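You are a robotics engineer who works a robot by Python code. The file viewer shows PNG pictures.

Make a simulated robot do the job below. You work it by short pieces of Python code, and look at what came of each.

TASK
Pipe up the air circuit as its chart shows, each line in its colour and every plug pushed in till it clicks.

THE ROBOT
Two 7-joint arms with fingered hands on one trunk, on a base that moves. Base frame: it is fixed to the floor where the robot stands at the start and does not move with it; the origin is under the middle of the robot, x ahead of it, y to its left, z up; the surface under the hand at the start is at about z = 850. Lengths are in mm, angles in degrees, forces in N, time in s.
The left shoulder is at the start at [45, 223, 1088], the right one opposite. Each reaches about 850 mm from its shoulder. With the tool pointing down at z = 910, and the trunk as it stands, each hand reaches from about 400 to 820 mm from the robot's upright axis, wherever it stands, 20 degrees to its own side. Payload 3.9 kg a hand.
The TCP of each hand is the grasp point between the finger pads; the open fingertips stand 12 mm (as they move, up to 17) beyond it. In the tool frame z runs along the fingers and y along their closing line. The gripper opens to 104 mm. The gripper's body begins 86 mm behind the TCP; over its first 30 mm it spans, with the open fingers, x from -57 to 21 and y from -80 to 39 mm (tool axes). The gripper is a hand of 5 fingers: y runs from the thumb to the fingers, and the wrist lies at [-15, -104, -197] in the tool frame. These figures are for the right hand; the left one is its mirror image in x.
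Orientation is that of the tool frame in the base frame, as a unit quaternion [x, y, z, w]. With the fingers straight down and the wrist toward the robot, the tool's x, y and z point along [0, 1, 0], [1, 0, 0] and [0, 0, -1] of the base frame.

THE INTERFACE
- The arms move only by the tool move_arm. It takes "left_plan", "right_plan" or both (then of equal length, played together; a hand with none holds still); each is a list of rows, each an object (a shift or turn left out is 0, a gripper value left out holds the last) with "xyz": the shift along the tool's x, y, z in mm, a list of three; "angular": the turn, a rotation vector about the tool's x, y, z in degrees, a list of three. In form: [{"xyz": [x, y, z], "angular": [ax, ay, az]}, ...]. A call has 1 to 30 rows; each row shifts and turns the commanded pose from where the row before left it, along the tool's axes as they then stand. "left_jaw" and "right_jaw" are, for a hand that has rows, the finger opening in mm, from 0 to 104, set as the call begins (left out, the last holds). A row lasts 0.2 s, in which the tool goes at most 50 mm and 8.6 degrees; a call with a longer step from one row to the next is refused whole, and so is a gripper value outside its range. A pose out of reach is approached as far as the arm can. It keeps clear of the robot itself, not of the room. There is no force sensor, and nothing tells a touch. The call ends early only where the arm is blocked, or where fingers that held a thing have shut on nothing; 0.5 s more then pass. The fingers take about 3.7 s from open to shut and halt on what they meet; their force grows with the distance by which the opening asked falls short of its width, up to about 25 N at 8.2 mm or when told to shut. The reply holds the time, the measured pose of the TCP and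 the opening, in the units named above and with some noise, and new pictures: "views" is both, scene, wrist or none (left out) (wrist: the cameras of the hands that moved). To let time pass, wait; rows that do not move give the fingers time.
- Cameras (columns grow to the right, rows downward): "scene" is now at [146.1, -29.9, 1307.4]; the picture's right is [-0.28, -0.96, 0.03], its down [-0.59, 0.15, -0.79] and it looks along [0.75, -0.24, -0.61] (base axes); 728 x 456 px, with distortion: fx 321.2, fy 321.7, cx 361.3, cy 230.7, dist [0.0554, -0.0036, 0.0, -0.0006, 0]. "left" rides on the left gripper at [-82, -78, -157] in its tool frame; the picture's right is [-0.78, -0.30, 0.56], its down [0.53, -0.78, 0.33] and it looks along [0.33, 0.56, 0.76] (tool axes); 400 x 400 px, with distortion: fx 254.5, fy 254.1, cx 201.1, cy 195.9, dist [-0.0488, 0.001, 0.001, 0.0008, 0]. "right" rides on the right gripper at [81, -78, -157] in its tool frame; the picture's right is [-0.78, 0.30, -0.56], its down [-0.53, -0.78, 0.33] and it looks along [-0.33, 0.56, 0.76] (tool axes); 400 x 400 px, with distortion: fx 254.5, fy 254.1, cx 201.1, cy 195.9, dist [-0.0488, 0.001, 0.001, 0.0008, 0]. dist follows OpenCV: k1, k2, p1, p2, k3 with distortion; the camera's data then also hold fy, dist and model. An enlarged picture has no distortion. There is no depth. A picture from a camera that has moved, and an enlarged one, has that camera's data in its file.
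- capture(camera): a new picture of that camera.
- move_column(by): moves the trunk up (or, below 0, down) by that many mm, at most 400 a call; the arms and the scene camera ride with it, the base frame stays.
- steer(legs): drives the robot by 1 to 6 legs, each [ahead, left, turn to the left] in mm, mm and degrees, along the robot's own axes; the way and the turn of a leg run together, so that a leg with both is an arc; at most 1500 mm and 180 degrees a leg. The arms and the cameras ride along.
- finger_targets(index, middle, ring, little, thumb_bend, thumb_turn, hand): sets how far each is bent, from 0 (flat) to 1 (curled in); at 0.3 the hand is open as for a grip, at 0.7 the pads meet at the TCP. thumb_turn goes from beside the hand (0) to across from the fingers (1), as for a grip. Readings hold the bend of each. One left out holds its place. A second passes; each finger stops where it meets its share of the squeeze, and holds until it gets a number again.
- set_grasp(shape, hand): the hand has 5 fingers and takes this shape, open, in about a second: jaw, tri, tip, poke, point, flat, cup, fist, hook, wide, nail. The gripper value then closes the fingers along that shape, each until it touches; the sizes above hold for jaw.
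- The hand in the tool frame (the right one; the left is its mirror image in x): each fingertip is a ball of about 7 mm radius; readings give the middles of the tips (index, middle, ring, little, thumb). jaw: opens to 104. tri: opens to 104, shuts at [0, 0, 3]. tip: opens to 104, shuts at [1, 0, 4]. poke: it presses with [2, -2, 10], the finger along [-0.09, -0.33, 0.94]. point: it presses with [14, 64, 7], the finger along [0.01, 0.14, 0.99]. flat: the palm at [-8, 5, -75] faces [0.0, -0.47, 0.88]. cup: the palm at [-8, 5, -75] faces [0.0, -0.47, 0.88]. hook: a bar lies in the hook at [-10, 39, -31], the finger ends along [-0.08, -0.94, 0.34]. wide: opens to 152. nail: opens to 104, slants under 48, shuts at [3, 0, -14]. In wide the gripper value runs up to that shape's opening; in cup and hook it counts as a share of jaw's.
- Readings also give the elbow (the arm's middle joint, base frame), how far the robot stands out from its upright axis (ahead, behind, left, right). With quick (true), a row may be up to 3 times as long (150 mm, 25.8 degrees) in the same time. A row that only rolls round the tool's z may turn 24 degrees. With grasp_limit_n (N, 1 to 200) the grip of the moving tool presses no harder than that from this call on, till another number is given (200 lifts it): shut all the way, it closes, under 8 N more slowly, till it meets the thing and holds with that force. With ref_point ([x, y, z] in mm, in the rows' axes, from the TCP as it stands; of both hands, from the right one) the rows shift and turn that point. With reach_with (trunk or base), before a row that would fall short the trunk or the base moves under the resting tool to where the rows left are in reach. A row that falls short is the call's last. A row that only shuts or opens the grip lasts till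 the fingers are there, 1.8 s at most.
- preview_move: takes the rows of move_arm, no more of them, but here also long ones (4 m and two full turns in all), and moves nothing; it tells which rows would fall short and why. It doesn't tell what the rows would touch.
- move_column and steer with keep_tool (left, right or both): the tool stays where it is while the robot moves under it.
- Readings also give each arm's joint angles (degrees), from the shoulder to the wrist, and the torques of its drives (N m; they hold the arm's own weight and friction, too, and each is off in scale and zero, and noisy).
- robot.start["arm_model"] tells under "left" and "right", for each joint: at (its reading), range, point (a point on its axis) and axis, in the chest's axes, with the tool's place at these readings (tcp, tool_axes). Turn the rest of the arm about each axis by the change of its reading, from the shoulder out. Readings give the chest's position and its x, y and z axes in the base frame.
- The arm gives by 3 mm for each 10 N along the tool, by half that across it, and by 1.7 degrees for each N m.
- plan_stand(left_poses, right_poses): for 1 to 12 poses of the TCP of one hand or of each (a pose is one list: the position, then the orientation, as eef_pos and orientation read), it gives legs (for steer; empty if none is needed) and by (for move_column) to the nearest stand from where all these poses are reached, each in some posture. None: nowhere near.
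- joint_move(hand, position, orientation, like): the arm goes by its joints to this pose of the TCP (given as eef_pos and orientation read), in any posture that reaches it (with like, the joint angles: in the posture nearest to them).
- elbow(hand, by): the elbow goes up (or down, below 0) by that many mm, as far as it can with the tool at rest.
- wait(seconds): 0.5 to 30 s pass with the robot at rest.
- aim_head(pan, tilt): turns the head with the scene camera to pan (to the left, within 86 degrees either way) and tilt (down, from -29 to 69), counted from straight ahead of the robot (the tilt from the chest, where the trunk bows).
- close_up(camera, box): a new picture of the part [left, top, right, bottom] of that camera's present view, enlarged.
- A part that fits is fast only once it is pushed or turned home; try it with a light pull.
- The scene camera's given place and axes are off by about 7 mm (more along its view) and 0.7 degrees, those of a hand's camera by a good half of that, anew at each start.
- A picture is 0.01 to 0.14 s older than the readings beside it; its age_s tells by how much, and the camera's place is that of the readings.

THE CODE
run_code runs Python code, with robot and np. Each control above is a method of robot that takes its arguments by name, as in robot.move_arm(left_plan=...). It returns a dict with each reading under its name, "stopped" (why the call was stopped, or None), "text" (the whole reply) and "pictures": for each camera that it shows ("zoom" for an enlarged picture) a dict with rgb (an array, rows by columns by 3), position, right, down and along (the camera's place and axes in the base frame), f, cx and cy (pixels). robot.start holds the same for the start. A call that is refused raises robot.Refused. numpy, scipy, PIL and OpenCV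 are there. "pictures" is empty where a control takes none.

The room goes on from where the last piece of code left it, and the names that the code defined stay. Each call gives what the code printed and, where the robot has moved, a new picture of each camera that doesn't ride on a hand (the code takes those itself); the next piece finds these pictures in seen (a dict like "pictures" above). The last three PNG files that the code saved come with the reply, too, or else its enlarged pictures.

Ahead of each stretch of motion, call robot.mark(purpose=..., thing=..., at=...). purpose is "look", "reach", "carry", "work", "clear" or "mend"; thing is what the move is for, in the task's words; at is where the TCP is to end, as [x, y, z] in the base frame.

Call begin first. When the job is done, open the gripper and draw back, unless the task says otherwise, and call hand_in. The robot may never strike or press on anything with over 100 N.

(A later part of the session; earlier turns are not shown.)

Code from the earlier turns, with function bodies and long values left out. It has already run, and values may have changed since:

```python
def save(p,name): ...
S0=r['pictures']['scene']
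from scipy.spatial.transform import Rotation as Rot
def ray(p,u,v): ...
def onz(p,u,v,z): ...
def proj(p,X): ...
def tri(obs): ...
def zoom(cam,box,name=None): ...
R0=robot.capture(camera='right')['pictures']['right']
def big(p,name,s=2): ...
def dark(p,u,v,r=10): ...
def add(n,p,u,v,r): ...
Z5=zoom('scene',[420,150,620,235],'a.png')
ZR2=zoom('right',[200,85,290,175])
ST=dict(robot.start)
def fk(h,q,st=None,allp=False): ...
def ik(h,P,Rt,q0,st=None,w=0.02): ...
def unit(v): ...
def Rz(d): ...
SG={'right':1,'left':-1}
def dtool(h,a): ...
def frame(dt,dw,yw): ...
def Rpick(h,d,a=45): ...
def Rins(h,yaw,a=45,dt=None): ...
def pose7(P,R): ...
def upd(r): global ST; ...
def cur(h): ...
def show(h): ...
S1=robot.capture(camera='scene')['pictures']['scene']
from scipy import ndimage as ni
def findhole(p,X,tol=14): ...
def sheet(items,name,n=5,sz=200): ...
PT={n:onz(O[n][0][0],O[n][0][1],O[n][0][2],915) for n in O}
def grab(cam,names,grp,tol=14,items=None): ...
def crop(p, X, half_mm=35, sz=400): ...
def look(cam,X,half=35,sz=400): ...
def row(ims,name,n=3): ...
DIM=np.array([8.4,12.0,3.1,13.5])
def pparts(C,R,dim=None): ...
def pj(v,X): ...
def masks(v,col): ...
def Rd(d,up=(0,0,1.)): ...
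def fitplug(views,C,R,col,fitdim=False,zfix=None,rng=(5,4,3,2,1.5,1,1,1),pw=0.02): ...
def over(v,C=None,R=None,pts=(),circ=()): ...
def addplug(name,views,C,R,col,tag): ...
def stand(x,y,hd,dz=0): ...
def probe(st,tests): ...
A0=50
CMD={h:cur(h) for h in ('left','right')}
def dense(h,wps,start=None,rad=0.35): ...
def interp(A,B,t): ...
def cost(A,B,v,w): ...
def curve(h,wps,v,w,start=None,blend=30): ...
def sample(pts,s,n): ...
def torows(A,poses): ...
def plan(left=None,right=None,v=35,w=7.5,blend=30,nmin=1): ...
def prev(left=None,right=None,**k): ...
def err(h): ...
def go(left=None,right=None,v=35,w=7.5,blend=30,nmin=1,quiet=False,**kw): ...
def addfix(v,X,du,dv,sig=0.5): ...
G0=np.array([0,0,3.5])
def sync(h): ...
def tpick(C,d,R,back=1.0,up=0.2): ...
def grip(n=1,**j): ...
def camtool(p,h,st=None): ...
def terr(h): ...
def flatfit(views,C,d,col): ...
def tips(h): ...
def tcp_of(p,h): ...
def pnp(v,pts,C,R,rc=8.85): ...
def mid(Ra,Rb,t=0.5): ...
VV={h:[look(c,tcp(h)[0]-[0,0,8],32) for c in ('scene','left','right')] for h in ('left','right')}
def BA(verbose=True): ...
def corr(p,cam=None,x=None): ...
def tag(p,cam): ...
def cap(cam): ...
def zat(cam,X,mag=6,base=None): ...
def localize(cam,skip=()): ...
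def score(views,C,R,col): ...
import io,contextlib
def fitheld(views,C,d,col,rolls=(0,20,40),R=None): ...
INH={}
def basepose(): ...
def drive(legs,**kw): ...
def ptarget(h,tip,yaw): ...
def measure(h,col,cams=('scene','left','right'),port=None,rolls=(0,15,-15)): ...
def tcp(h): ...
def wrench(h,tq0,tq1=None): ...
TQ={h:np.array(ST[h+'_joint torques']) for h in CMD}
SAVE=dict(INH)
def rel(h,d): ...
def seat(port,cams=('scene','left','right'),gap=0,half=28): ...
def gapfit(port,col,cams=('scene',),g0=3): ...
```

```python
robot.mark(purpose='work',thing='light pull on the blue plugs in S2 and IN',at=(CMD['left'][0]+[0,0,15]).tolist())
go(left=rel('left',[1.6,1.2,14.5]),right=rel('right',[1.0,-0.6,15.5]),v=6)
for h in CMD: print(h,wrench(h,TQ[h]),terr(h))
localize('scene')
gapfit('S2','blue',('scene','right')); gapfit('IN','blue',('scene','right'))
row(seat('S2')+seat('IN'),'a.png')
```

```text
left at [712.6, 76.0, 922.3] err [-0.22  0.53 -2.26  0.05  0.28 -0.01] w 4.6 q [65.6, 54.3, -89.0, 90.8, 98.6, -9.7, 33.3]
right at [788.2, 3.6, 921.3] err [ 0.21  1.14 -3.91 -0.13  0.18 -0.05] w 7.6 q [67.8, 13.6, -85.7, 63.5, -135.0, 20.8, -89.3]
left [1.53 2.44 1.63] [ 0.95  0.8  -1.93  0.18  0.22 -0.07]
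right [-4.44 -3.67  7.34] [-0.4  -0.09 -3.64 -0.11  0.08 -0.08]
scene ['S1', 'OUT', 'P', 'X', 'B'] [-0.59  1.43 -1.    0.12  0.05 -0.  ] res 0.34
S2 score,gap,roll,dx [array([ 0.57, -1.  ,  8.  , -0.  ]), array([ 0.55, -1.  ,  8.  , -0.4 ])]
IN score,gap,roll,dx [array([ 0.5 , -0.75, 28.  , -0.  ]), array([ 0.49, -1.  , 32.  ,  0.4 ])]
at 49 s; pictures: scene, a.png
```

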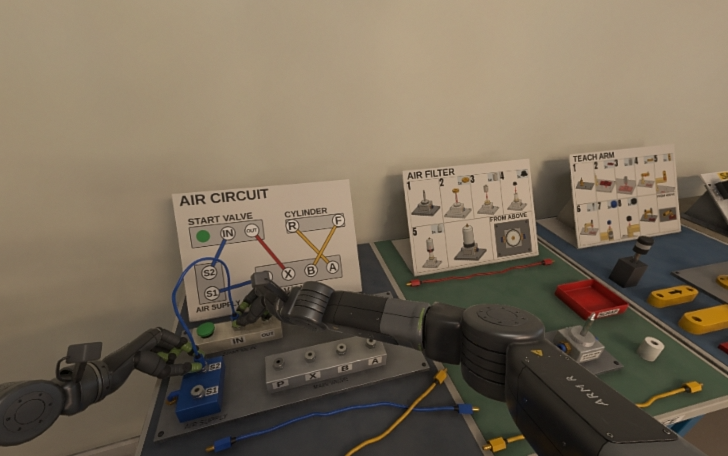

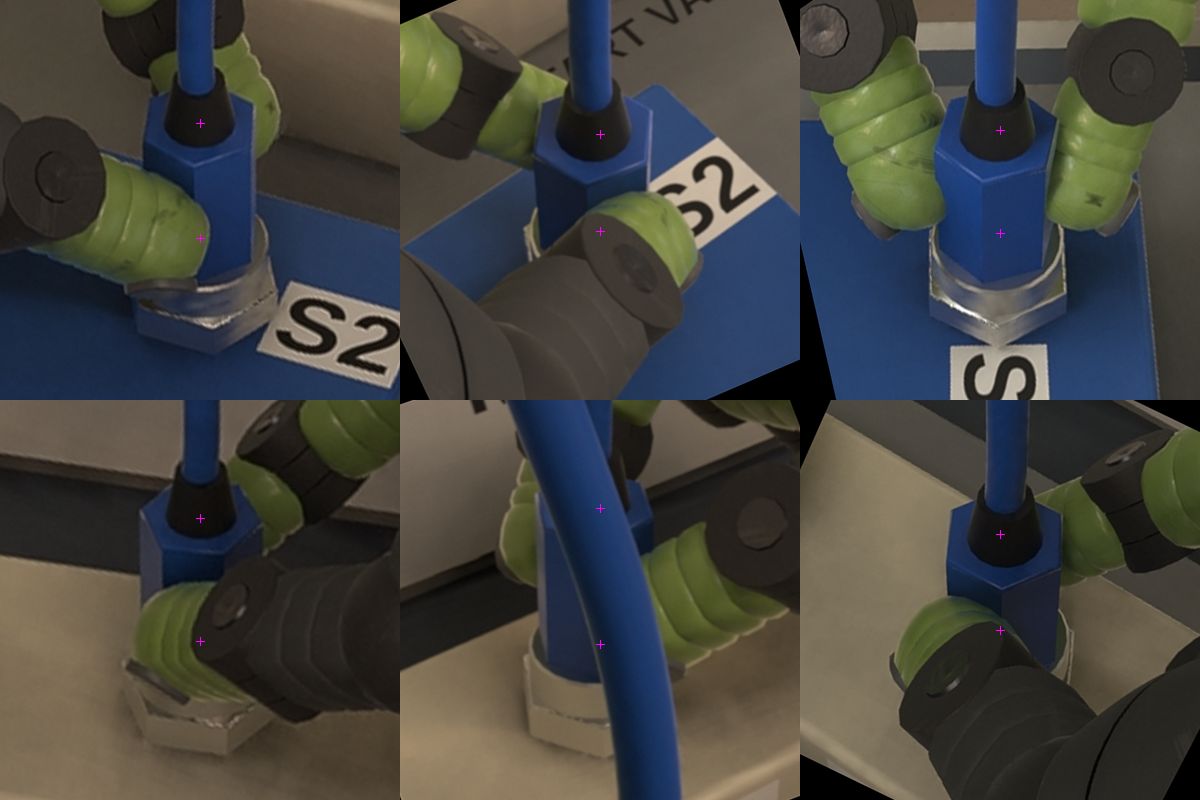

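```python
print('foot',onz(corr(R0),158,328,0))
ZA=zoom('scene',[395,235,565,300],'a.png'); tag(ZA,'scene')
rl=onz(corr(cap('scene')),415,283,859.3); rr=onz(corr(cap('scene')),545,262,859.3); print(rl,rr)
va=[look('scene',rl,50),crop(ZR2,rl,50),crop(Z5,rl,50)]; vb=[look('scene',rr,50)]
row(va+vb,'b.png',2)
SC2=cap('scene')
ZB=zoom('scene',[390,150,550,280],'c.png'); tag(ZB,'scene');
```

```text
foot [ 385.65 -863.43    0.  ]
[ 816.46 -453.32  859.3 ] [ 766.72 -871.05  859.3 ]
at 49 s; pictures: a.png, b.png, c.png
```

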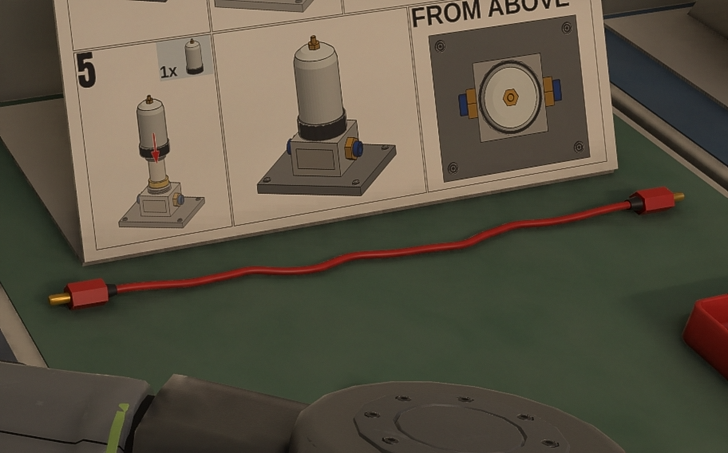

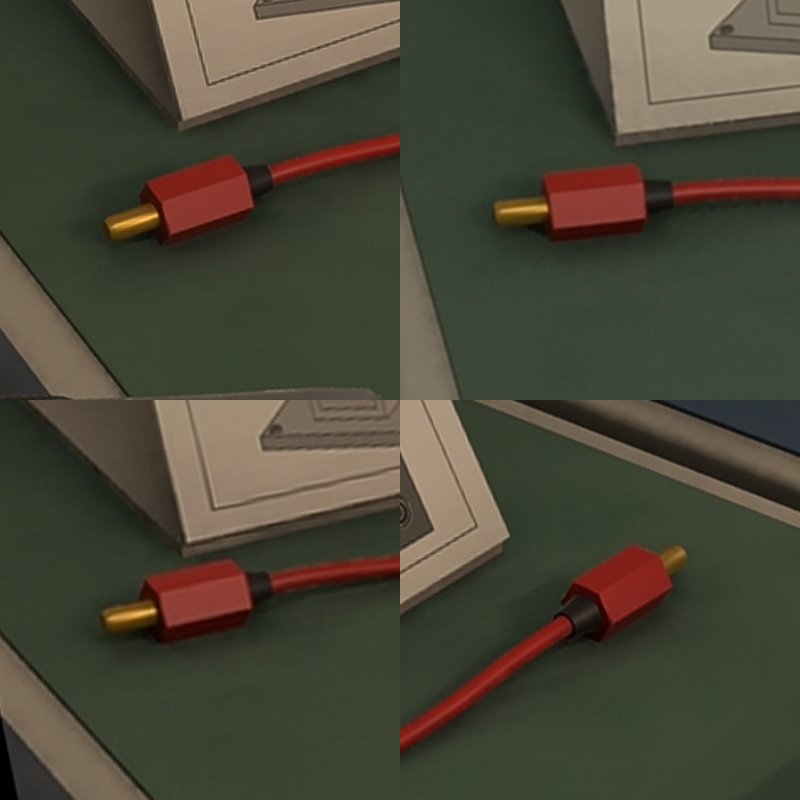

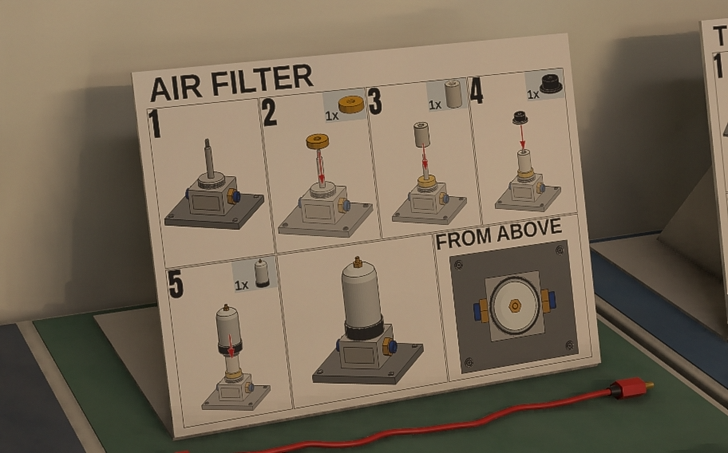

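```python
CrL,RrL=fitplug(va,rl,Rd([.1,1,0]),'red')
CrR,RrR=flatfit(vb,rr,[-.1,-1,0],'red')
bl,e=tri([(va[0],180,122),(va[1],217,137),(va[2],183,144)]); print('chart BL',bl,e)
tl_,e=tri([(corr(ZB),133,73),(corr(S0),440,72),(corr(R0),322,27.5)]); print('chart TL',tl_,e,np.degrees(np.arctan2(tl_[0]-bl[0],tl_[2]-bl[2])))
print('chart BR',onz(vb[0],109,138,bl[2]))
print('stud',tri([(corr(SC2),593,315),(corr(S0),631,213),(corr(S1),582,283)]))
print('bowl top',tri([(corr(S0),540,236),(corr(R0),226,216),(corr(S1),503,299)]))
for u,v in [(556,284),(590,278),(631,306),(592,314)]: print('tray',onz(corr(SC2),u,v,880))
print(tri([(corr(SC2),556,284),(corr(S0),591,203),(corr(S1),560,265)]))
for u,v in [(170,449),(478,406),(700,377)]: print('edge',onz(corr(S1),u,v,850))
CH0=dict(ST); bp,bR=basepose(); CH0['chest position']=bR.T@(np.array(ST['chest position'])-bp); CH0['chest axes']=(bR.T@np.array(ST['chest axes']).T).T
ts=[('left','rL',CrL,Rpick('left',RrL[:,2],A0)),('right','rR',CrR,Rpick('right',RrR[:,2],A0))]
for s in [(160,-590,-6),(200,-540,-8),(200,-500,-14)]:
    print(s); probe(stand(*s),ts)
print(robot.plan_stand(left_poses=[pose7(t[2],t[3]) for t in ts if t[0]=='left'],right_poses=[pose7(t[2],t[3]) for t in ts if t[0]=='right'])['text'])
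```

```text
fit C [ 817.89 -452.69  858.41] d [0.088, 0.996, 0.01] n [96, 96, 96] med 0.31 
fit C [ 764.88 -875.05  859.9 ] d [-0.123, -0.992, -0.0] n [83] med 0.07 
fit C [ 764.89 -874.99  859.9 ] d [-0.124, -0.992, -0.0] n [83] med 0.07 
chart BL [ 847.69 -468.2   856.27] [0.6, 1.0, 0.5]
chart TL [ 986.31 -478.22 1117.29] [4.0, 2.7, 6.7] 27.9698804878429
chart BR [ 805.92 -888.4   856.27]
stud (array([ 499.99, -655.83,  975.18]), [0.7, 0.7, 0.4])
bowl top (array([ 491.54, -459.32,  966.18]), [4.7, 6.0, 10.6])
tray [ 664.76 -789.42  880.  ]
tray [ 652.63 -896.21  880.  ]
tray [ 544.7  -889.33  880.  ]
tray [ 556.68 -776.94  880.  ]
(array([ 673.03, -801.91,  869.23]), [1.1, 0.8, 0.4])
edge [443.67 192.78 850.  ]
edge [ 370.74 -342.07  850.  ]
edge [ 321.96 -807.4   850.  ]
(160, -590, -6)
   left rL [ 67.  13. -84.  57.  17. -79.  43.] 0.0 [ 501. -345. 1091.]
   right rR [  68.   17.  -87.   61. -161.   80. -135.] 0.0 [ 439. -920. 1099.]
(200, -540, -8)
   left rL [ 66.  13. -85.  65.  16. -89.  49.] 0.0 [ 547. -308. 1084.]
   right rR [  67.   26.  -87.   73. -162.   81. -134.] 0.0 [ 443. -926. 1099.]
(200, -500, -14)
   left rL [ 65.  15. -85.  66.  17. -93.  51.] 0.0 [ 569. -295. 1083.]
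   right rR [  67.   21.  -87.   66. -162.   73. -139.] 0.0 [ 418. -887. 1100.]
legs: [[225.0, -450.0, 0.0]]
by: 0.0
at 49 s; pictures: scene
```

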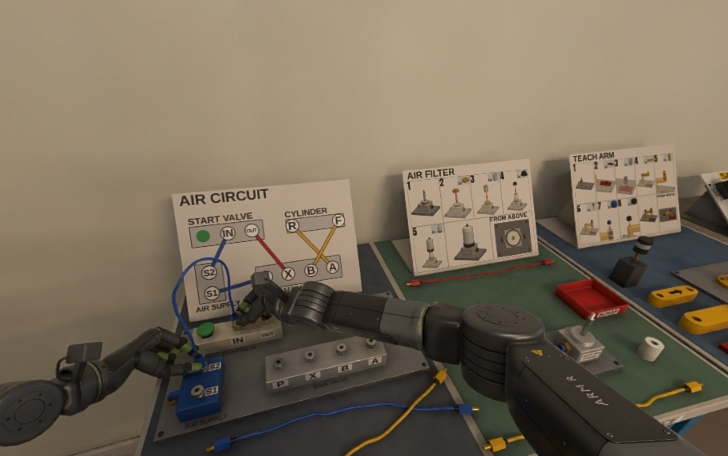

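```python
def rb(p): bp,bR=basepose(); return bp+bR@np.array(p,float)
def Rth(h,yaw,th,a=A0):
    # th=0: pick-up orientation, th=90: plug down
    return Rz(yaw)@mid(Rpick(h,[0,-SG[h],0],a),Rins(h,0,a),th/90)
def back(h,d=45): return (CMD[h][0]-CMD[h][1][:,2]*d,CMD[h][1])
wl=[back('left'),(rb([460,190,1035]),Rth('left',-6,45))]; wr=[back('right'),(rb([480,-190,1035]),Rth('right',-6,45))]
prev(left=wl,right=wr)
robot.mark(purpose='clear',thing='blue line in S2 and IN',at=wl[1][0].tolist())
grip(left=34,right=34)
go(left=wl,right=wr,blend=20)
show('left');show('right')
localize('scene'); row([look('scene',PT[n]+[0,0,8],28) for n in ('S2','IN')],'a.png')
```

```text
11 every row is in reach
left fingertips at the last pose, as now bent (base frame): [[631.0, 121.0, 1031.0], [622.0, 137.0, 1094.0], [623.0, 154.0, 1100.0], [623.0, 166.0, 1103.0], [607.0, 124.0, 1034.0]]
right fingertips at the last pose, as now bent (base frame): [[615.0, -257.0, 1031.0], [599.0, -270.0, 1092.0], [596.0, -287.0, 1099.0], [592.0, -299.0, 1103.0], [592.0, -256.0, 1033.0]]
left w 35.3 tips [[0.1, 25.3, 3.8], [0.4, -24.8, 2.6]] err [ 0.68  0.53  1.84  0.04  0.07 -0.09]
right w 36.1 tips [[0.6, 24.5, 3.4], [-0.9, -25.4, 3.5]] err [-2.09 -0.56 -0.01  0.01  0.1   0.1 ]
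left at [623.3, 122.7, 1036.1] err [-0.63 -0.41  1.1  -0.11 -0.02 -0.08] w 35.3 q [96.5, 57.7, -95.6, 122.6, 58.9, -69.4, 73.4]
right at [602.8, -256.0, 1036.3] err [ 0.03  0.83  1.3   0.1  -0.16  0.32] w 36.1 q [97.0, 55.0, -96.6, 118.2, -120.4, 67.6, -108.3]
left pos [623.3, 122.7, 1036.1] w 35.3 q [96.5, 57.7, -95.6, 122.6, 58.9, -69.4, 73.4] 
  tips [[0.1, 25.3, 3.8], [8.4, -4.4, -46.6], [24.8, -6.5, -54.8], [35.6, -9.5, -61.4], [0.4, -24.8, 2.6]] bend [0.56, 0.93, 0.95, 0.96, 0.56, 1.0] 
  tq [14.03, -1.5, 6.04, -0.49, -0.84, 0.53, -0.03] elbow [405.6, 441.8, 1240.6]
right pos [602.8, -256.0, 1036.3] w 36.1 q [97.0, 55.0, -96.6, 118.2, -120.4, 67.6, -108.3] 
  tips [[0.6, 24.5, 3.4], [-9.3, -3.6, -47.8], [-25.2, -6.7, -55.1], [-35.4, -8.0, -62.2], [-0.9, -25.4, 3.5]] bend [0.56, 0.93, 0.95, 0.96, 0.56, 1.0] 
  tq [17.73, -0.5, 6.95, -0.67, -0.92, -0.24, 0.06] elbow [312.6, -518.1, 1246.7]
scene ['S1', 'OUT', 'P', 'R', 'F', 'X', 'B', 'A'] [ 0.06 -0.02  0.25 -0.01 -0.01 -0.03] res 0.06
at 55 s; pictures: scene, a.png
```

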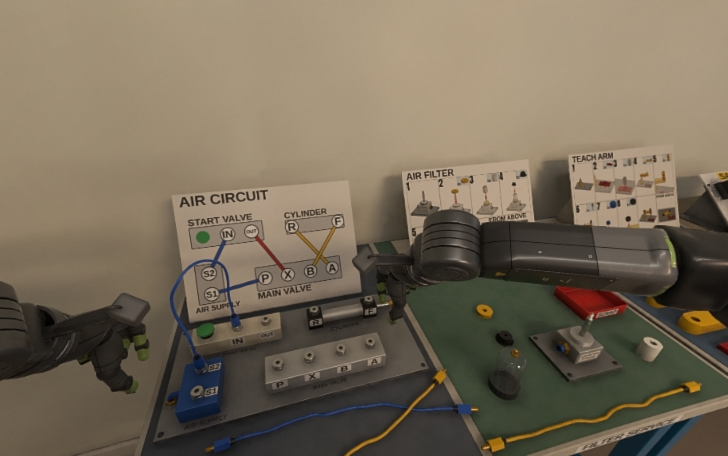

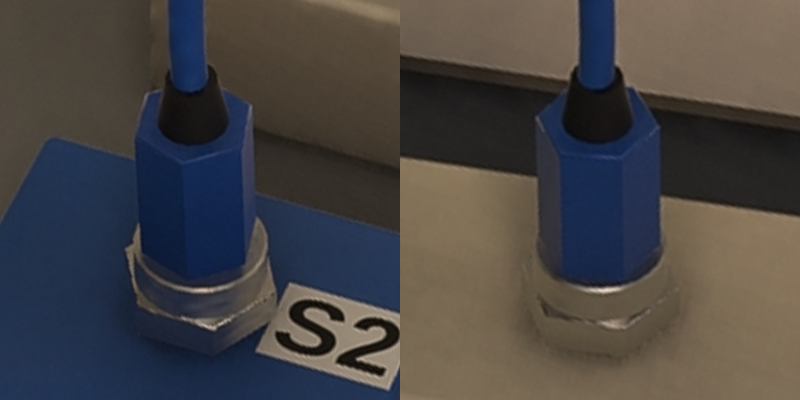

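```python
robot.mark(purpose='reach',thing='the two plugs of the red line',at=(CrL+[0,0,4]).tolist())
drive([[0,-160,0],[78,-410,0]])
vl=[look('scene',CrL,40)]; vr=[look('scene',CrR,40)]
vl+=[look('left',CrL,40)]; vr+=[look('right',CrR,40)]
row([over(v,CrL,RrL) for v in vl]+[over(v,CrR,RrR) for v in vr],'a.png',2); row([cap('left'),cap('right')],'b.png')
```

```text
base [163.0, -593.6, -6.1]
left [-0.07 -0.44  2.28 -0.09 -0.05 -0.32]
right [-2.03 -2.17  0.7  -0.03 -0.04  0.05]
at 59 s; pictures: scene, a.png, b.png
```

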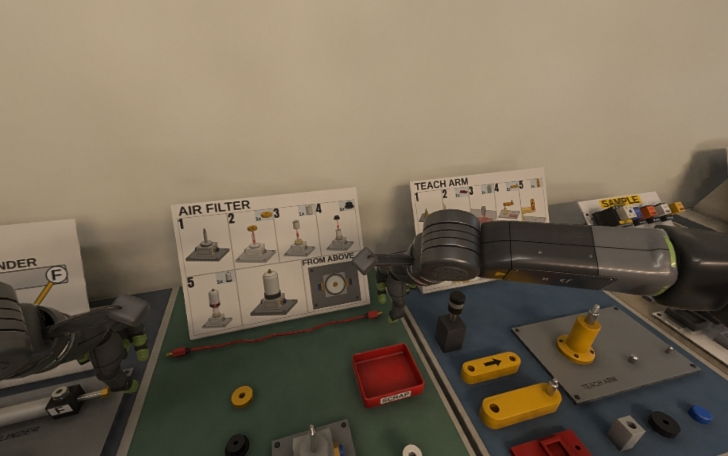

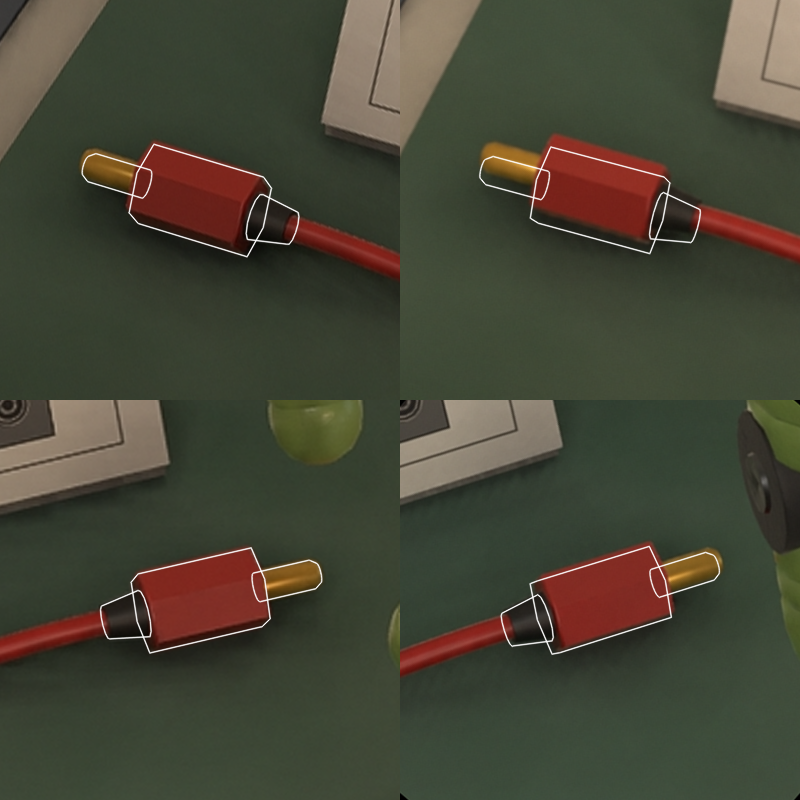

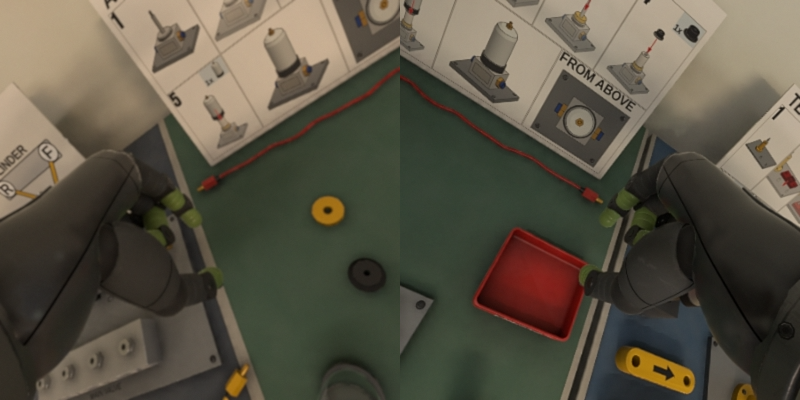

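```python
ZP=859.3
def flatfit(views,C,d,col):
    with contextlib.redirect_stdout(io.StringIO()):
        for k in range(2): C,R_=fitplug(views,C,Rd([d[0],d[1],0]),col,zfix=ZP); d=R_[:,2]
    print('flat',C,d.round(3).tolist()); return C,R_
def resync(h,g=0.7):
    e=(terr(h)*0.6+err(h)*0.4)*g; CMD[h]=(CMD[h][0]+e[:3],Rot.from_rotvec(np.radians(e[3:])*0.5).as_matrix()@CMD[h][1]); print(h,'resync',e)
def tpick(C,d,R,back=1.8,z=861.8,off=0.5):
    p=C-back*unit([d[0],d[1],0])-R@G0+R[:,1]*off; p[2]=z; return p
CrL,RrL=flatfit(vl,CrL,RrL[:,2],'red'); CrR,RrR=flatfit(vr,CrR,RrR[:,2],'red')
for h in CMD: resync(h,0.9)
PK={'left':[CrL,RrL],'right':[CrR,RrR]}
def pk(h,z=861.8,**k):
    C,R_=PK[h]; R=Rpick(h,R_[:,2],A0); return (tpick(C,R_[:,2],R,z=z,**k),R)
r=prev(left=[pk('left',885),pk('left')],right=[pk('right',885),pk('right')])
assert 'every row' in r['text']
go(left=[pk('left',885)],right=[pk('right',885)],left_jaw=30,right_jaw=30)
ims=[]
for h in CMD:
    resync(h,0.6); v=look(h,PK[h][0]+[0,0,12],40); ims.append(over(v,*PK[h],circ=[(t,7) for t in tips(h)])); flatfit([v],PK[h][0],PK[h][1][:,2],'red')
row(ims,'a.png'); row([cap('left'),cap('right')],'b.png')
```

```text
flat [ 819.46 -452.07  859.3 ] [0.144, 0.99, 0.0]
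flat [ 765.82 -875.95  859.3 ] [-0.126, -0.992, -0.0]
left resync [-0.54 -0.79  1.66 -0.06 -0.01 -0.24]
right resync [-1.99 -1.7   0.38  0.05 -0.11  0.07]
9 every row is in reach
left fingertips at the last pose, as now bent (base frame): [[843.0, -457.0, 858.0], [811.0, -478.0, 903.0], [809.0, -471.0, 920.0], [807.0, -466.0, 931.0], [794.0, -450.0, 859.0]]
right fingertips at the last pose, as now bent (base frame): [[791.0, -876.0, 859.0], [765.0, -847.0, 904.0], [761.0, -854.0, 920.0], [760.0, -858.0, 932.0], [741.0, -870.0, 860.0]]
left at [818.6, -456.4, 885.0] err [-0.77 -0.25  0.    0.04 -0.19  0.02] w 30.9 q [83.8, 15.0, -113.9, 63.8, 39.3, -72.5, 55.5]
right at [766.7, -870.5, 884.4] err [-0.13  1.5  -0.6  -0.03  0.03 -0.03] w 30.4 q [84.0, 14.1, -114.4, 63.6, -139.1, 75.1, -122.6]
left resync [-0.1  -0.01 -0.11  0.06 -0.07 -0.02]
flat [ 818.81 -450.    859.3 ] [0.123, 0.992, -0.0]
right resync [-0.21  0.68  0.01 -0.05  0.06  0.01]
flat [ 765.87 -875.38  859.3 ] [-0.123, -0.992, -0.0]
at 61 s; pictures: scene, a.png, b.png
```

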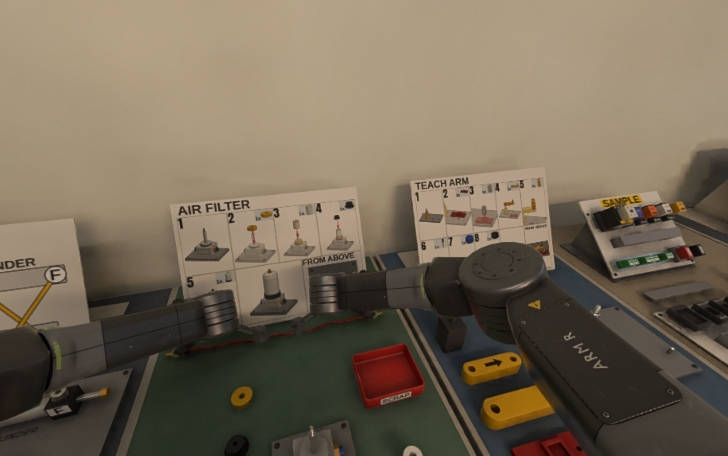

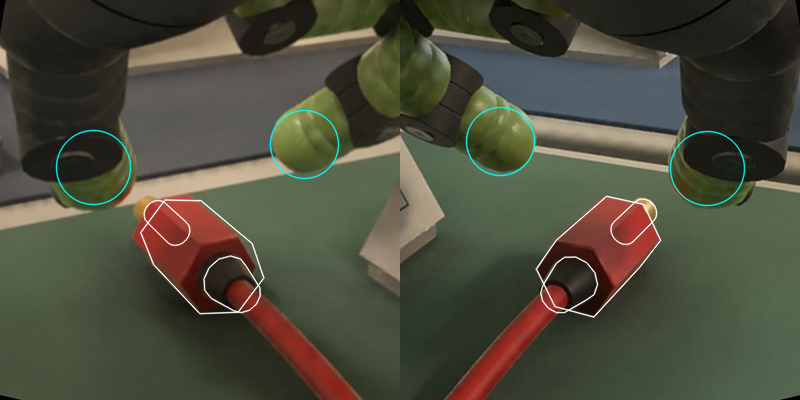

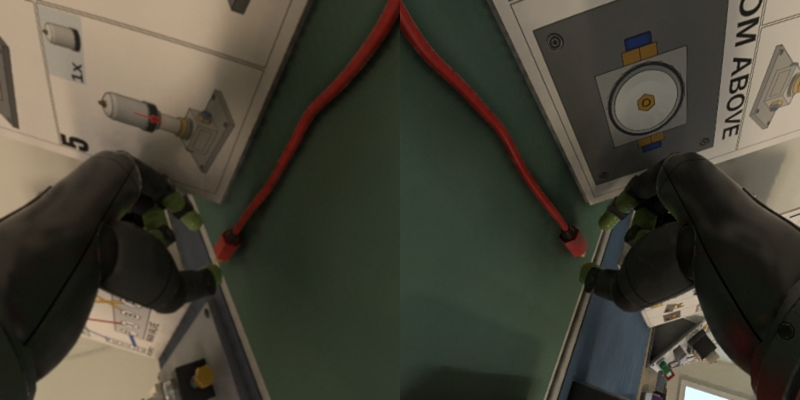

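```python
X1,e=tri([(VV['left'][1],136,66),(VV['left'][2],289,65)]); p,R=tcp_of(VV['left'][1]['src'],'left'); print('left DIP cap',R.T@(X1-p),e)
X2,e=tri([(VV['right'][1],76,81),(VV['right'][2],297,55)]); p,R=tcp_of(VV['right'][2]['src'],'right'); print('right DIP cap',R.T@(X2-p),e)
v=look('left',CrL+[25,-15,35],60,700)
p,R=tcp('left')
cb,e=tri([(vl[0],321,123),(vl[1],315,99),(va[0],180,122),(va[1],217,137)]); print('corner',cb,e)
up=unit([np.tan(np.radians(28))*.994,-np.tan(np.radians(28))*.105,1])
row([over(v,pts=[cb+up*s for s in (0,10,20,30,40,50)]+[cb+up*s+[0,0,23] for s in (0,10,20,30,40,50)]),look('scene',CrL+[10,-15,35],60,700)],'a.png')
```

```text
left DIP cap [-10.45  14.12  -9.83] [0.3, 0.3]
right DIP cap [ 6.24 21.67 -6.64] [0.2, 0.2]
corner [ 850.15 -469.1   854.99] [0.6, 1.7, 0.9, 1.4]
at 61 s; pictures: a.png
```

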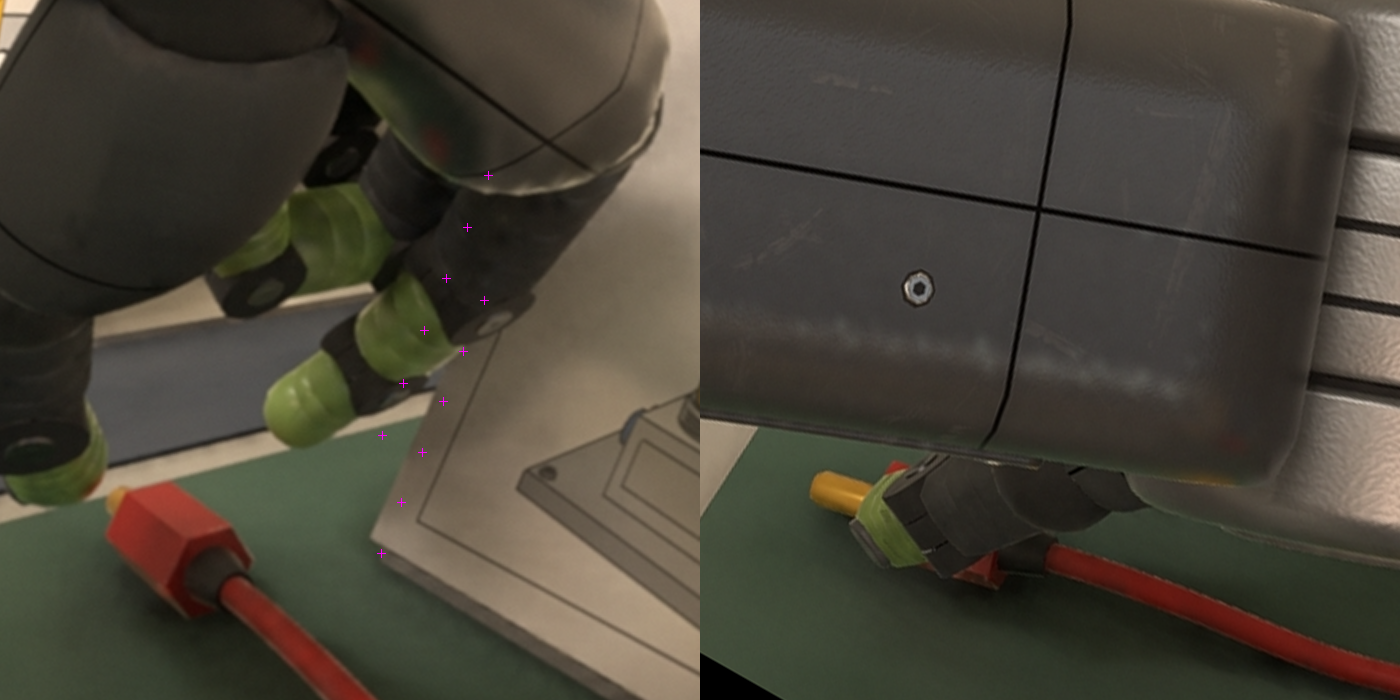

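```python
caps=[]
for (u,w),xx in (((395,393),-8.3),((492,322),-12)):
    o,d=ray(v,u,w); o=R.T@(o-p); d=R.T@d; caps.append(o+d*(xx-o[0])/d[0]); print(caps[-1])
cf,e=tri([(vl[0],321,123),(v,372,537),(va[0],180,122),(va[1],217,137)]); print(cf,e)
nrm=Rz(-5.7)@[-np.cos(np.radians(28)),0,np.sin(np.radians(28))]
PK['left']=[np.array([818.3,-451.5,ZP]),Rd([.12,.993,0])]
def clear(P,Rt,dj):
    out=[]
    for c,r_,k in zip(caps,(8,9),(0.85,0.5)):
        a=np.linspace(0,2*np.pi,36); pts=(c+[0,-dj*k,0]+np.c_[0*a,r_*np.cos(a),r_*np.sin(a)])@Rt.T+P; out.append(((pts-cf)@nrm).min())
    return np.array(out)
for yaw,off,dj in [(0,.5,0),(0,-1.5,2.5),(-5,-1.5,2.5),(-8,-2,2.5)]:
    C,R_=PK['left']; Rt=Rz(yaw)@Rpick('left',R_[:,2],A0); print(yaw,off,dj,clear(tpick(C,R_[:,2],Rt,back=1,off=off,z=862.8),Rt,dj))
```

```text
[ -8.3   31.87 -10.  ]
[-12.   37.5 -33.8]
[ 847.95 -468.45  856.89] [0.6, 1.7, 0.2, 1.7]
0 0.5 0 [-4.53 -2.68]
0 -1.5 2.5 [-0.89  0.18]
-5 -1.5 2.5 [0.31 2.79]
-8 -2 2.5 [1.53 4.88]
at 61 s; pictures: none, as the robot has not moved
```

```python
C,R_=PK['left']; Rt=Rz(-8)@Rpick('left',R_[:,2],A0); Pt=tpick(C,R_[:,2],Rt,back=1.2,off=-1.8)
TQ={h:np.array(ST[h+'_joint torques']) for h in CMD}
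go(left=[(Pt+[0,0,16],Rt),(Pt,Rt)],right=[pk('right')],left_jaw=25,v=7,w=4,blend=2)
ims=[]
for h in CMD:
    print(h,wrench(h,TQ[h]),terr(h),tips(h)); v=look(h,PK[h][0]+[0,0,5],40); ims.append(over(v,circ=[(t,7) for t in tips(h)]))
row(ims,'a.png')
```

```text
left at [813.6, -455.3, 863.3] err [-2.24 -0.9   1.5  -0.04  0.13  0.06] w 24.0 q [82.1, 17.6, -115.0, 67.2, 34.9, -67.4, 55.1]
right at [767.2, -871.6, 863.5] err [ 0.37  0.4   1.7  -0.04 -0.12  0.02] w 30.6 q [81.5, 12.7, -115.2, 60.1, -140.1, 72.9, -121.8]
left [ 1.67  0.1  -4.77] [-0.87 -0.6   1.28 -0.09  0.12 -0.01] [[ 834.44 -457.21  860.24]
 [ 796.48 -447.85  861.79]]
right [-0.66  0.11 -3.12] [ 0.75  0.3   3.33 -0.09 -0.04  0.03] [[ 788.23 -876.6   861.19]
 [ 744.98 -871.83  863.29]]
at 62 s; pictures: scene, a.png
```

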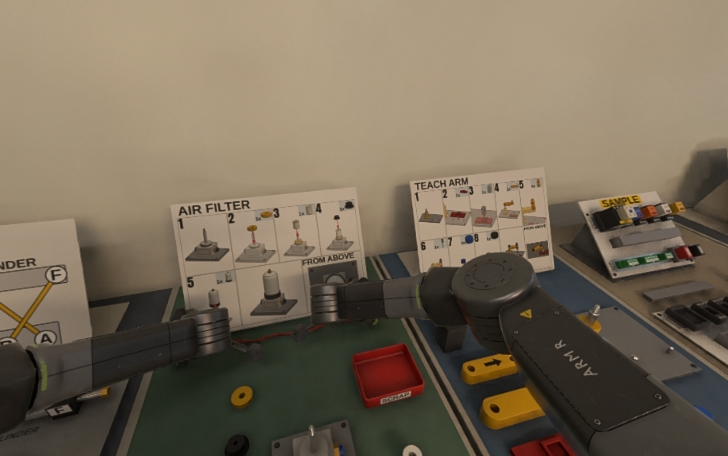

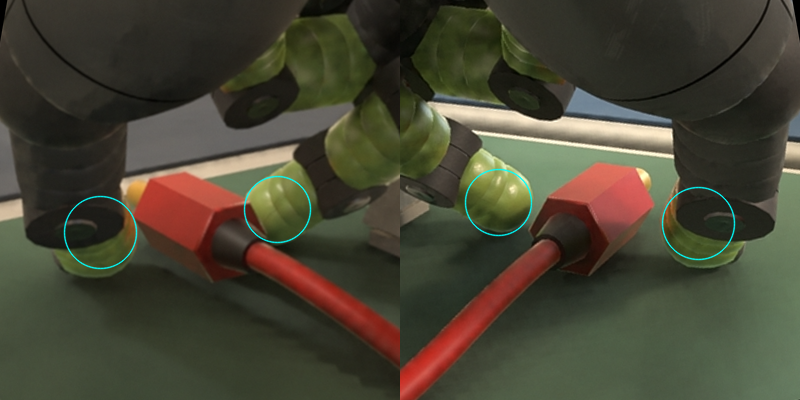

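```python
grip(left=0,right=0)
ims=[look(h,PK[h][0]+[0,0,3],32) for h in CMD]
robot.mark(purpose='carry',thing='red line, to X and OUT',at=(PT['X']+[0,0,35]).tolist())
try:
    go(left=rel('left',[-4,-4,30]),right=rel('right',[-3,4,30]),v=11)
finally:
    row(ims+[look(h,CMD[h][0],32) for h in CMD],'a.png',2); show('left');show('right')
```

```text
left w 7.9 tips [[-1.2, 11.6, 3.5], [0.5, -12.2, 3.1]] err [-0.54 -2.    2.1  -0.14 -0.09 -0.02]
right w 10.1 tips [[1.0, 12.7, 4.6], [0.8, -12.4, 1.9]] err [ 0.57  0.7   2.1  -0.12 -0.19  0.05]
STOPPED: stopped in row 4 (left hand): the held thing left the tool; the commanded pose is now the measured one
time: 65.3
left_eef_pos: [810.2, -458.7, 892.1]
left_orientation: [0.745, 0.573, 0.269, -0.21]
left_gripper_width: 0.0
left_shape: tip
left_bend: [0.69, 0.93, 0.95, 0.96, 0.7, 1.0]
left_fingertips: [[-1.7, 5.4, 4.3], [7.8, -4.0, -47.8], [25.2, -6.7, -55.0], [36.4, -8.2, -61.7], [0.2, -5.9, 3.1]]
left_joint angles: [85.6, 19.1, -114.8, 71.9, 37.1, -70.2, 54.6]
left_joint torques: [21.19, -1.03, 4.95, -1.73, -0.84, -0.24, 0.07]
left_elbow: [523.1, -318.4, 1189.8]
right_eef_pos: [763.7, -868.1, 892.1]
right_orientation: [0.705, 0.622, -0.256, 0.227]
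right_gripper_width: 12.3
right_shape: tip
right_bend: [0.66, 1.0, 1.0, 1.0, 0.65, 1.0]
right_fingertips: [[1.8, 11.6, 4.0], [-8.2, -1.3, -59.0], [-25.6, -5.2, -66.1], [-37.3, -5.4, -71.3], [1.6, -11.7, 1.6]]
right_joint angles: [84.8, 14.3, -114.5, 64.9, -138.7, 75.9, -122.3]
right_joint torques: [26.65, 0.05, 4.85, -1.17, -1.12, 0.27, 0.08]
right_elbow: [461.6, -914.1, 1180.5]
left joints allow a turn about the tool's z of: [80.0, -70.0]
right joints allow a turn about the tool's z of: [50.0, -40.0]
trunk travel left (down, up): [-339.0, 52.0]
robot x, y, heading: [163.0, -593.6, -6.1]
stands out: [672.0, 341.0, 392.0, 366.0]
chest position: [139.4, -593.4, 1225.4]
chest axes: [[0.994, -0.1085, -0.0139], [0.1085, 0.9941, -0.0001], [0.0138, -0.0015, 0.9999]]
head pan, tilt: [-16.6, 31.1]
stopped in row 4 (left hand): the held thing left the tool; the commanded pose is now the measured one
{'left': array([-1.64, -0.3 ,  0.3 , -0.02,  0.28,  0.12]), 'right': array([-0.13, -0.1 ,  0.3 , -0.01, -0.09,  0.1 ])}
left pos [810.2, -458.7, 892.1] w 0.0 q [85.6, 19.1, -114.8, 71.9, 37.1, -70.2, 54.6] 
  tips [[-1.7, 5.4, 4.3], [7.8, -4.0, -47.8], [25.2, -6.7, -55.0], [36.4, -8.2, -61.7], [0.2, -5.9, 3.1]] bend [0.69, 0.93, 0.95, 0.96, 0.7, 1.0] 
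  tq [21.19, -1.03, 4.95, -1.73, -0.84, -0.24, 0.07] elbow [523.1, -318.4, 1189.8]
right pos [763.7, -868.1, 892.1] w 12.3 q [84.8, 14.3, -114.5, 64.9, -138.7, 75.9, -122.3] 
  tips [[1.8, 11.6, 4.0], [-8.2, -1.3, -59.0], [-25.6, -5.2, -66.1], [-37.3, -5.4, -71.3], [1.6, -11.7, 1.6]] bend [0.66, 1.0, 1.0, 1.0, 0.65, 1.0] 
  tq [26.65, 0.05, 4.85, -1.17, -1.12, 0.27, 0.08] elbow [461.6, -914.1, 1180.5]
Traceback (most recent call last):
  File "code48", line 6, in <module>
    go(left=rel('left',[-4,-4,30]),right=rel('right',[-3,4,30]),v=11)
    ~~^^^^^^^^^^^^^^^^^^^^^^^^^^^^^^^^^^^^^^^^^^^^^^^^^^^^^^^^^^^^^^^
  File "code16", line 48, in go
    raise RuntimeError('move fell short')
RuntimeError: move fell short
at 65 s; pictures: scene, a.png
```

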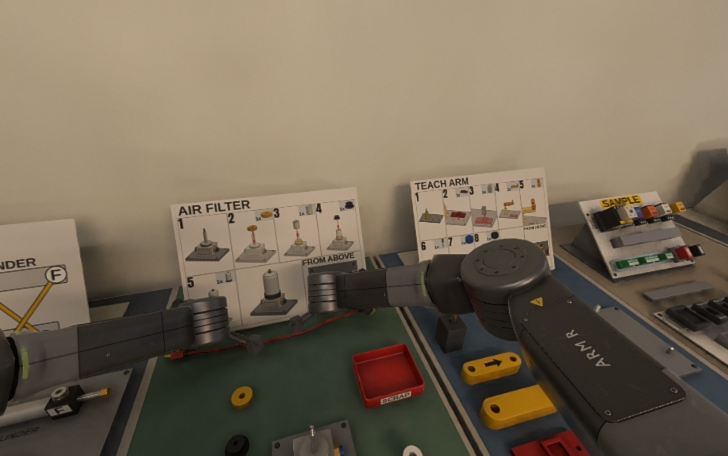

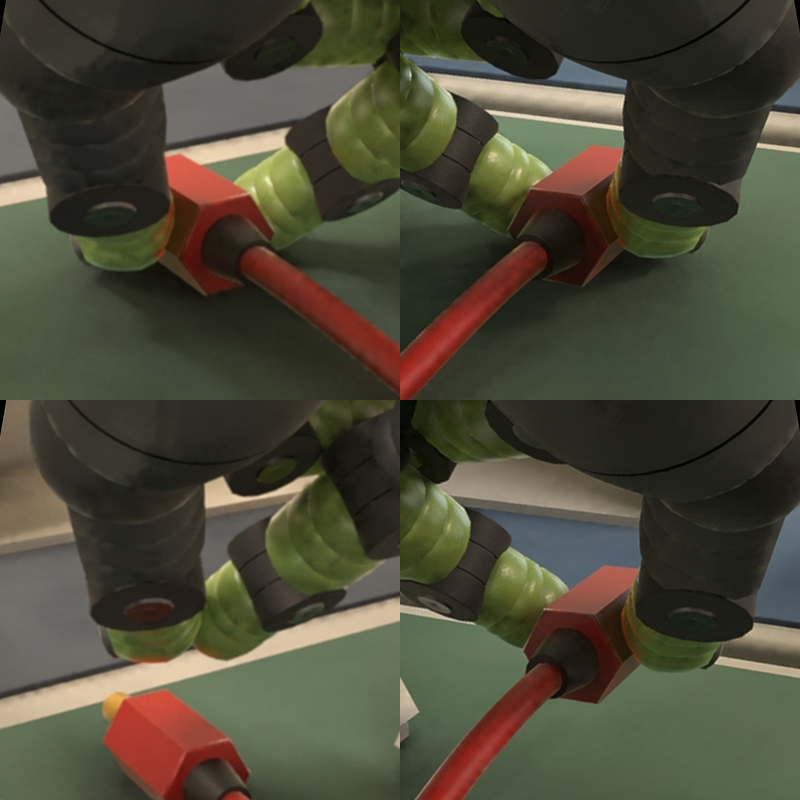

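```python
for h in CMD: CMD[h]=((tcp(h)[0]+cur(h)[0])/2,tcp(h)[1]); print(CMD[h][0])
vv=[look(c,PK['left'][0],32) for c in ('scene','left')]
C,R_=flatfit(vv,PK['left'][0],PK['left'][1][:,2],'red')
flatfit(vv[:1],C,R_[:,2],'red'); flatfit(vv[1:],C,R_[:,2],'red')
a=pnp(ims[0],[(60,-11.85,197,205),(120,-11.85,247,197),(180,-11.85,273,238),(300,-11.85,207,294),(0,-11.85,183,258),(120,11.85,182,154)],*PK['left'],rc=8.4)
b=pnp(ims[1],[(60,-11.85,137,187),(120,-11.85,185,203),(180,-11.85,203,247),(240,-11.85,183,286),(0,-11.85,110,232),(60,11.85,190,146)],*PK['right'],rc=8.4)
for h,v_,x in (('left',ims[0],a),('right',ims[1],b)):
    p,R=tcp_of(v_['src'],h); print(p,R.T@(x[0]-p),R.T@x[1][:,2])
row([over(v,C,R_) for v in vv]+[over(ims[0],*a),over(ims[1],*b)],'a.png',2)
```

```text
[ 810.53 -458.34  891.82]
[ 764.3  -867.99  892.15]
flat [ 812.08 -449.13  859.3 ] [0.187, 0.982, 0.0]
flat [ 812.11 -449.16  859.3 ] [0.184, 0.983, 0.0]
flat [ 812.84 -448.53  859.3 ] [0.198, 0.98, -0.0]
pnp [ 820.25 -447.48  857.  ] [0.23 0.97 0.01] [-0.97  0.23 -0.06] 1.7320300324605
pnp [ 770.41 -882.82  857.05] [-0.07 -1.    0.01] [ 1.   -0.07  0.05] 1.8952287684235358
[ 816.37 -454.84  862.94] [2.39 1.85 9.76] [ 0.77 -0.03  0.64]
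[ 768.16 -871.93  865.09] [-2.87  3.55 12.94] [-0.77  0.05  0.64]
at 65 s; pictures: a.png
```

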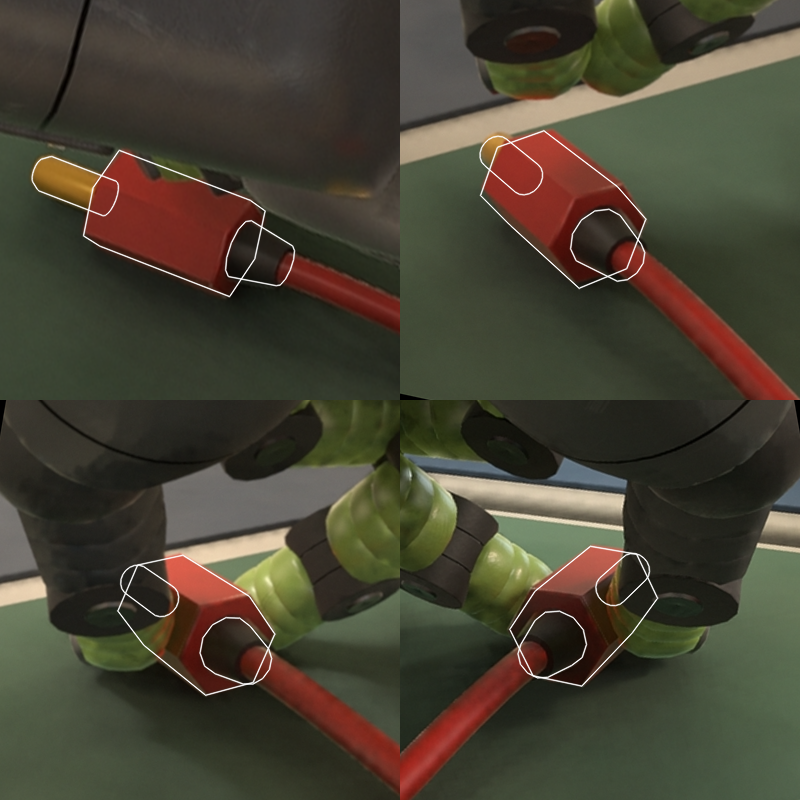

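```python
PK['left']=[C,R_]
Pt,Rt=pk('left',z=861.2,back=1.0,off=0); print(clear(Pt+[0,0,1.5],Rt,1))
robot.mark(purpose='mend',thing='left plug of the red line',at=Pt.tolist())
grip(left=28)
TQ={h:np.array(ST[h+'_joint torques']) for h in CMD}
go(left=[(Pt+[0,0,15],Rt),(Pt,Rt)],v=9,blend=3)
print(wrench('left',TQ['left']),terr('left'),tips('left')); i0=look('left',C+[0,0,3],32)
grip(left=0,grasp_limit_n=10)
print(wrench('left',TQ['left']),terr('left'),tips('left')); show('left')
row([i0,look('left',C+[0,0,3],32),look('right',CMD['right'][0],32)],'a.png')
```

```text
[3.27 5.9 ]
left w 29.2 tips [[0.0, 21.5, 3.5], [0.2, -23.1, 2.3]] err [-0.23 -0.46  0.18  0.05  0.05 -0.05]
left at [811.9, -452.5, 863.9] err [ 0.43 -0.18  2.7   0.08 -0.29  0.41] w 29.1 q [81.6, 16.5, -114.5, 65.7, 35.9, -70.7, 57.2]
[ 0.98 -0.15 -4.67] [-0.21  0.66  1.97  0.08 -0.33  0.21] [[ 832.83 -453.39  860.61]
 [ 790.57 -444.84  861.31]]
left w 11.6 tips [[-0.8, 11.6, 4.1], [0.0, -13.7, 4.0]] err [ 1.73 -0.68  1.1  -0.04 -0.48  0.26]
[-1.28  0.3  -5.46] [ 2.46  0.08  2.48  0.05 -0.53  0.24] [[ 825.74 -452.37  860.13]
 [ 800.96 -447.2   860.5 ]]
left pos [813.2, -453.0, 862.3] w 11.6 q [81.6, 16.4, -114.5, 65.5, 35.8, -70.6, 57.1] 
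  tips [[-0.8, 11.6, 4.1], [7.9, -3.9, -52.4], [24.7, -6.7, -60.6], [36.0, -7.0, -67.0], [0.0, -13.7, 4.0]] bend [0.65, 0.97, 0.99, 1.0, 0.65, 1.0] 
  tq [17.21, -1.32, 3.32, -0.18, -0.07, 0.06, 0.05] elbow [524.5, -335.3, 1165.5]
at 70 s; pictures: scene, a.png
```

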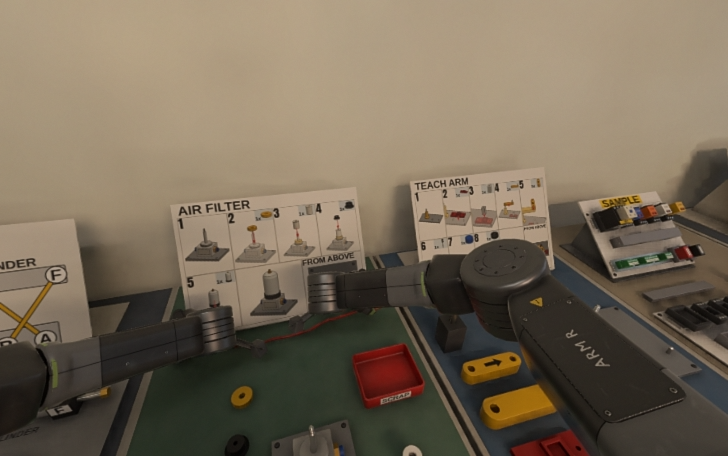

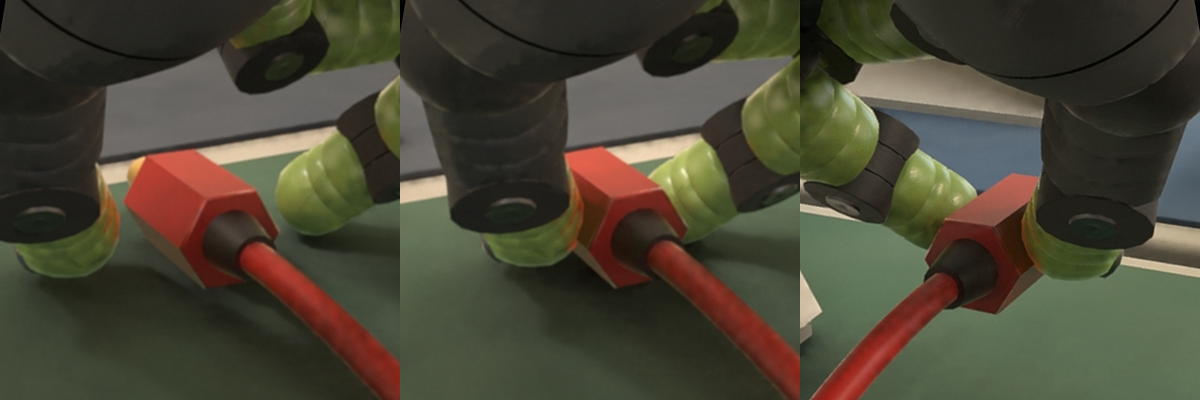

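```python
robot.mark(purpose='carry',thing='red line, to X and OUT',at=(PT['X']+[0,0,35]).tolist())
try:
    go(left=rel('left',[-2,-4,31]),v=9)
finally:
    row([look(h,CMD[h][0],32) for h in CMD],'a.png',2); show('left');show('right')
```

```text
left at [809.2, -454.6, 891.7] err [-0.27  1.72 -0.5  -0.16 -0.11  0.21] w 9.8 q [84.4, 18.0, -112.9, 69.8, 37.3, -73.6, 55.6]
left pos [809.2, -454.6, 891.7] w 9.8 q [84.4, 18.0, -112.9, 69.8, 37.3, -73.6, 55.6] 
  tips [[-1.1, 13.2, 5.3], [8.1, -1.9, -57.0], [25.4, -4.5, -63.8], [37.0, -6.1, -68.6], [0.4, -15.1, 3.5]] bend [0.64, 1.0, 1.0, 1.0, 0.65, 1.0] 
  tq [21.11, -1.3, 4.38, -1.08, -0.91, -0.19, -0.09] elbow [522.0, -326.6, 1182.9]
right pos [763.6, -868.1, 891.9] w 11.0 q [84.8, 14.3, -114.5, 64.9, -138.7, 75.9, -122.3] 
  tips [[1.8, 11.6, 4.0], [-8.2, -1.3, -59.0], [-25.0, -3.5, -65.6], [-37.5, -4.7, -69.5], [2.1, -11.9, 2.4]] bend [0.66, 1.0, 1.0, 1.0, 0.66, 1.0] 
  tq [26.65, -0.21, 4.92, -1.21, -1.15, 0.25, 0.09] elbow [461.0, -918.3, 1183.0]
at 71 s; pictures: scene, a.png
```

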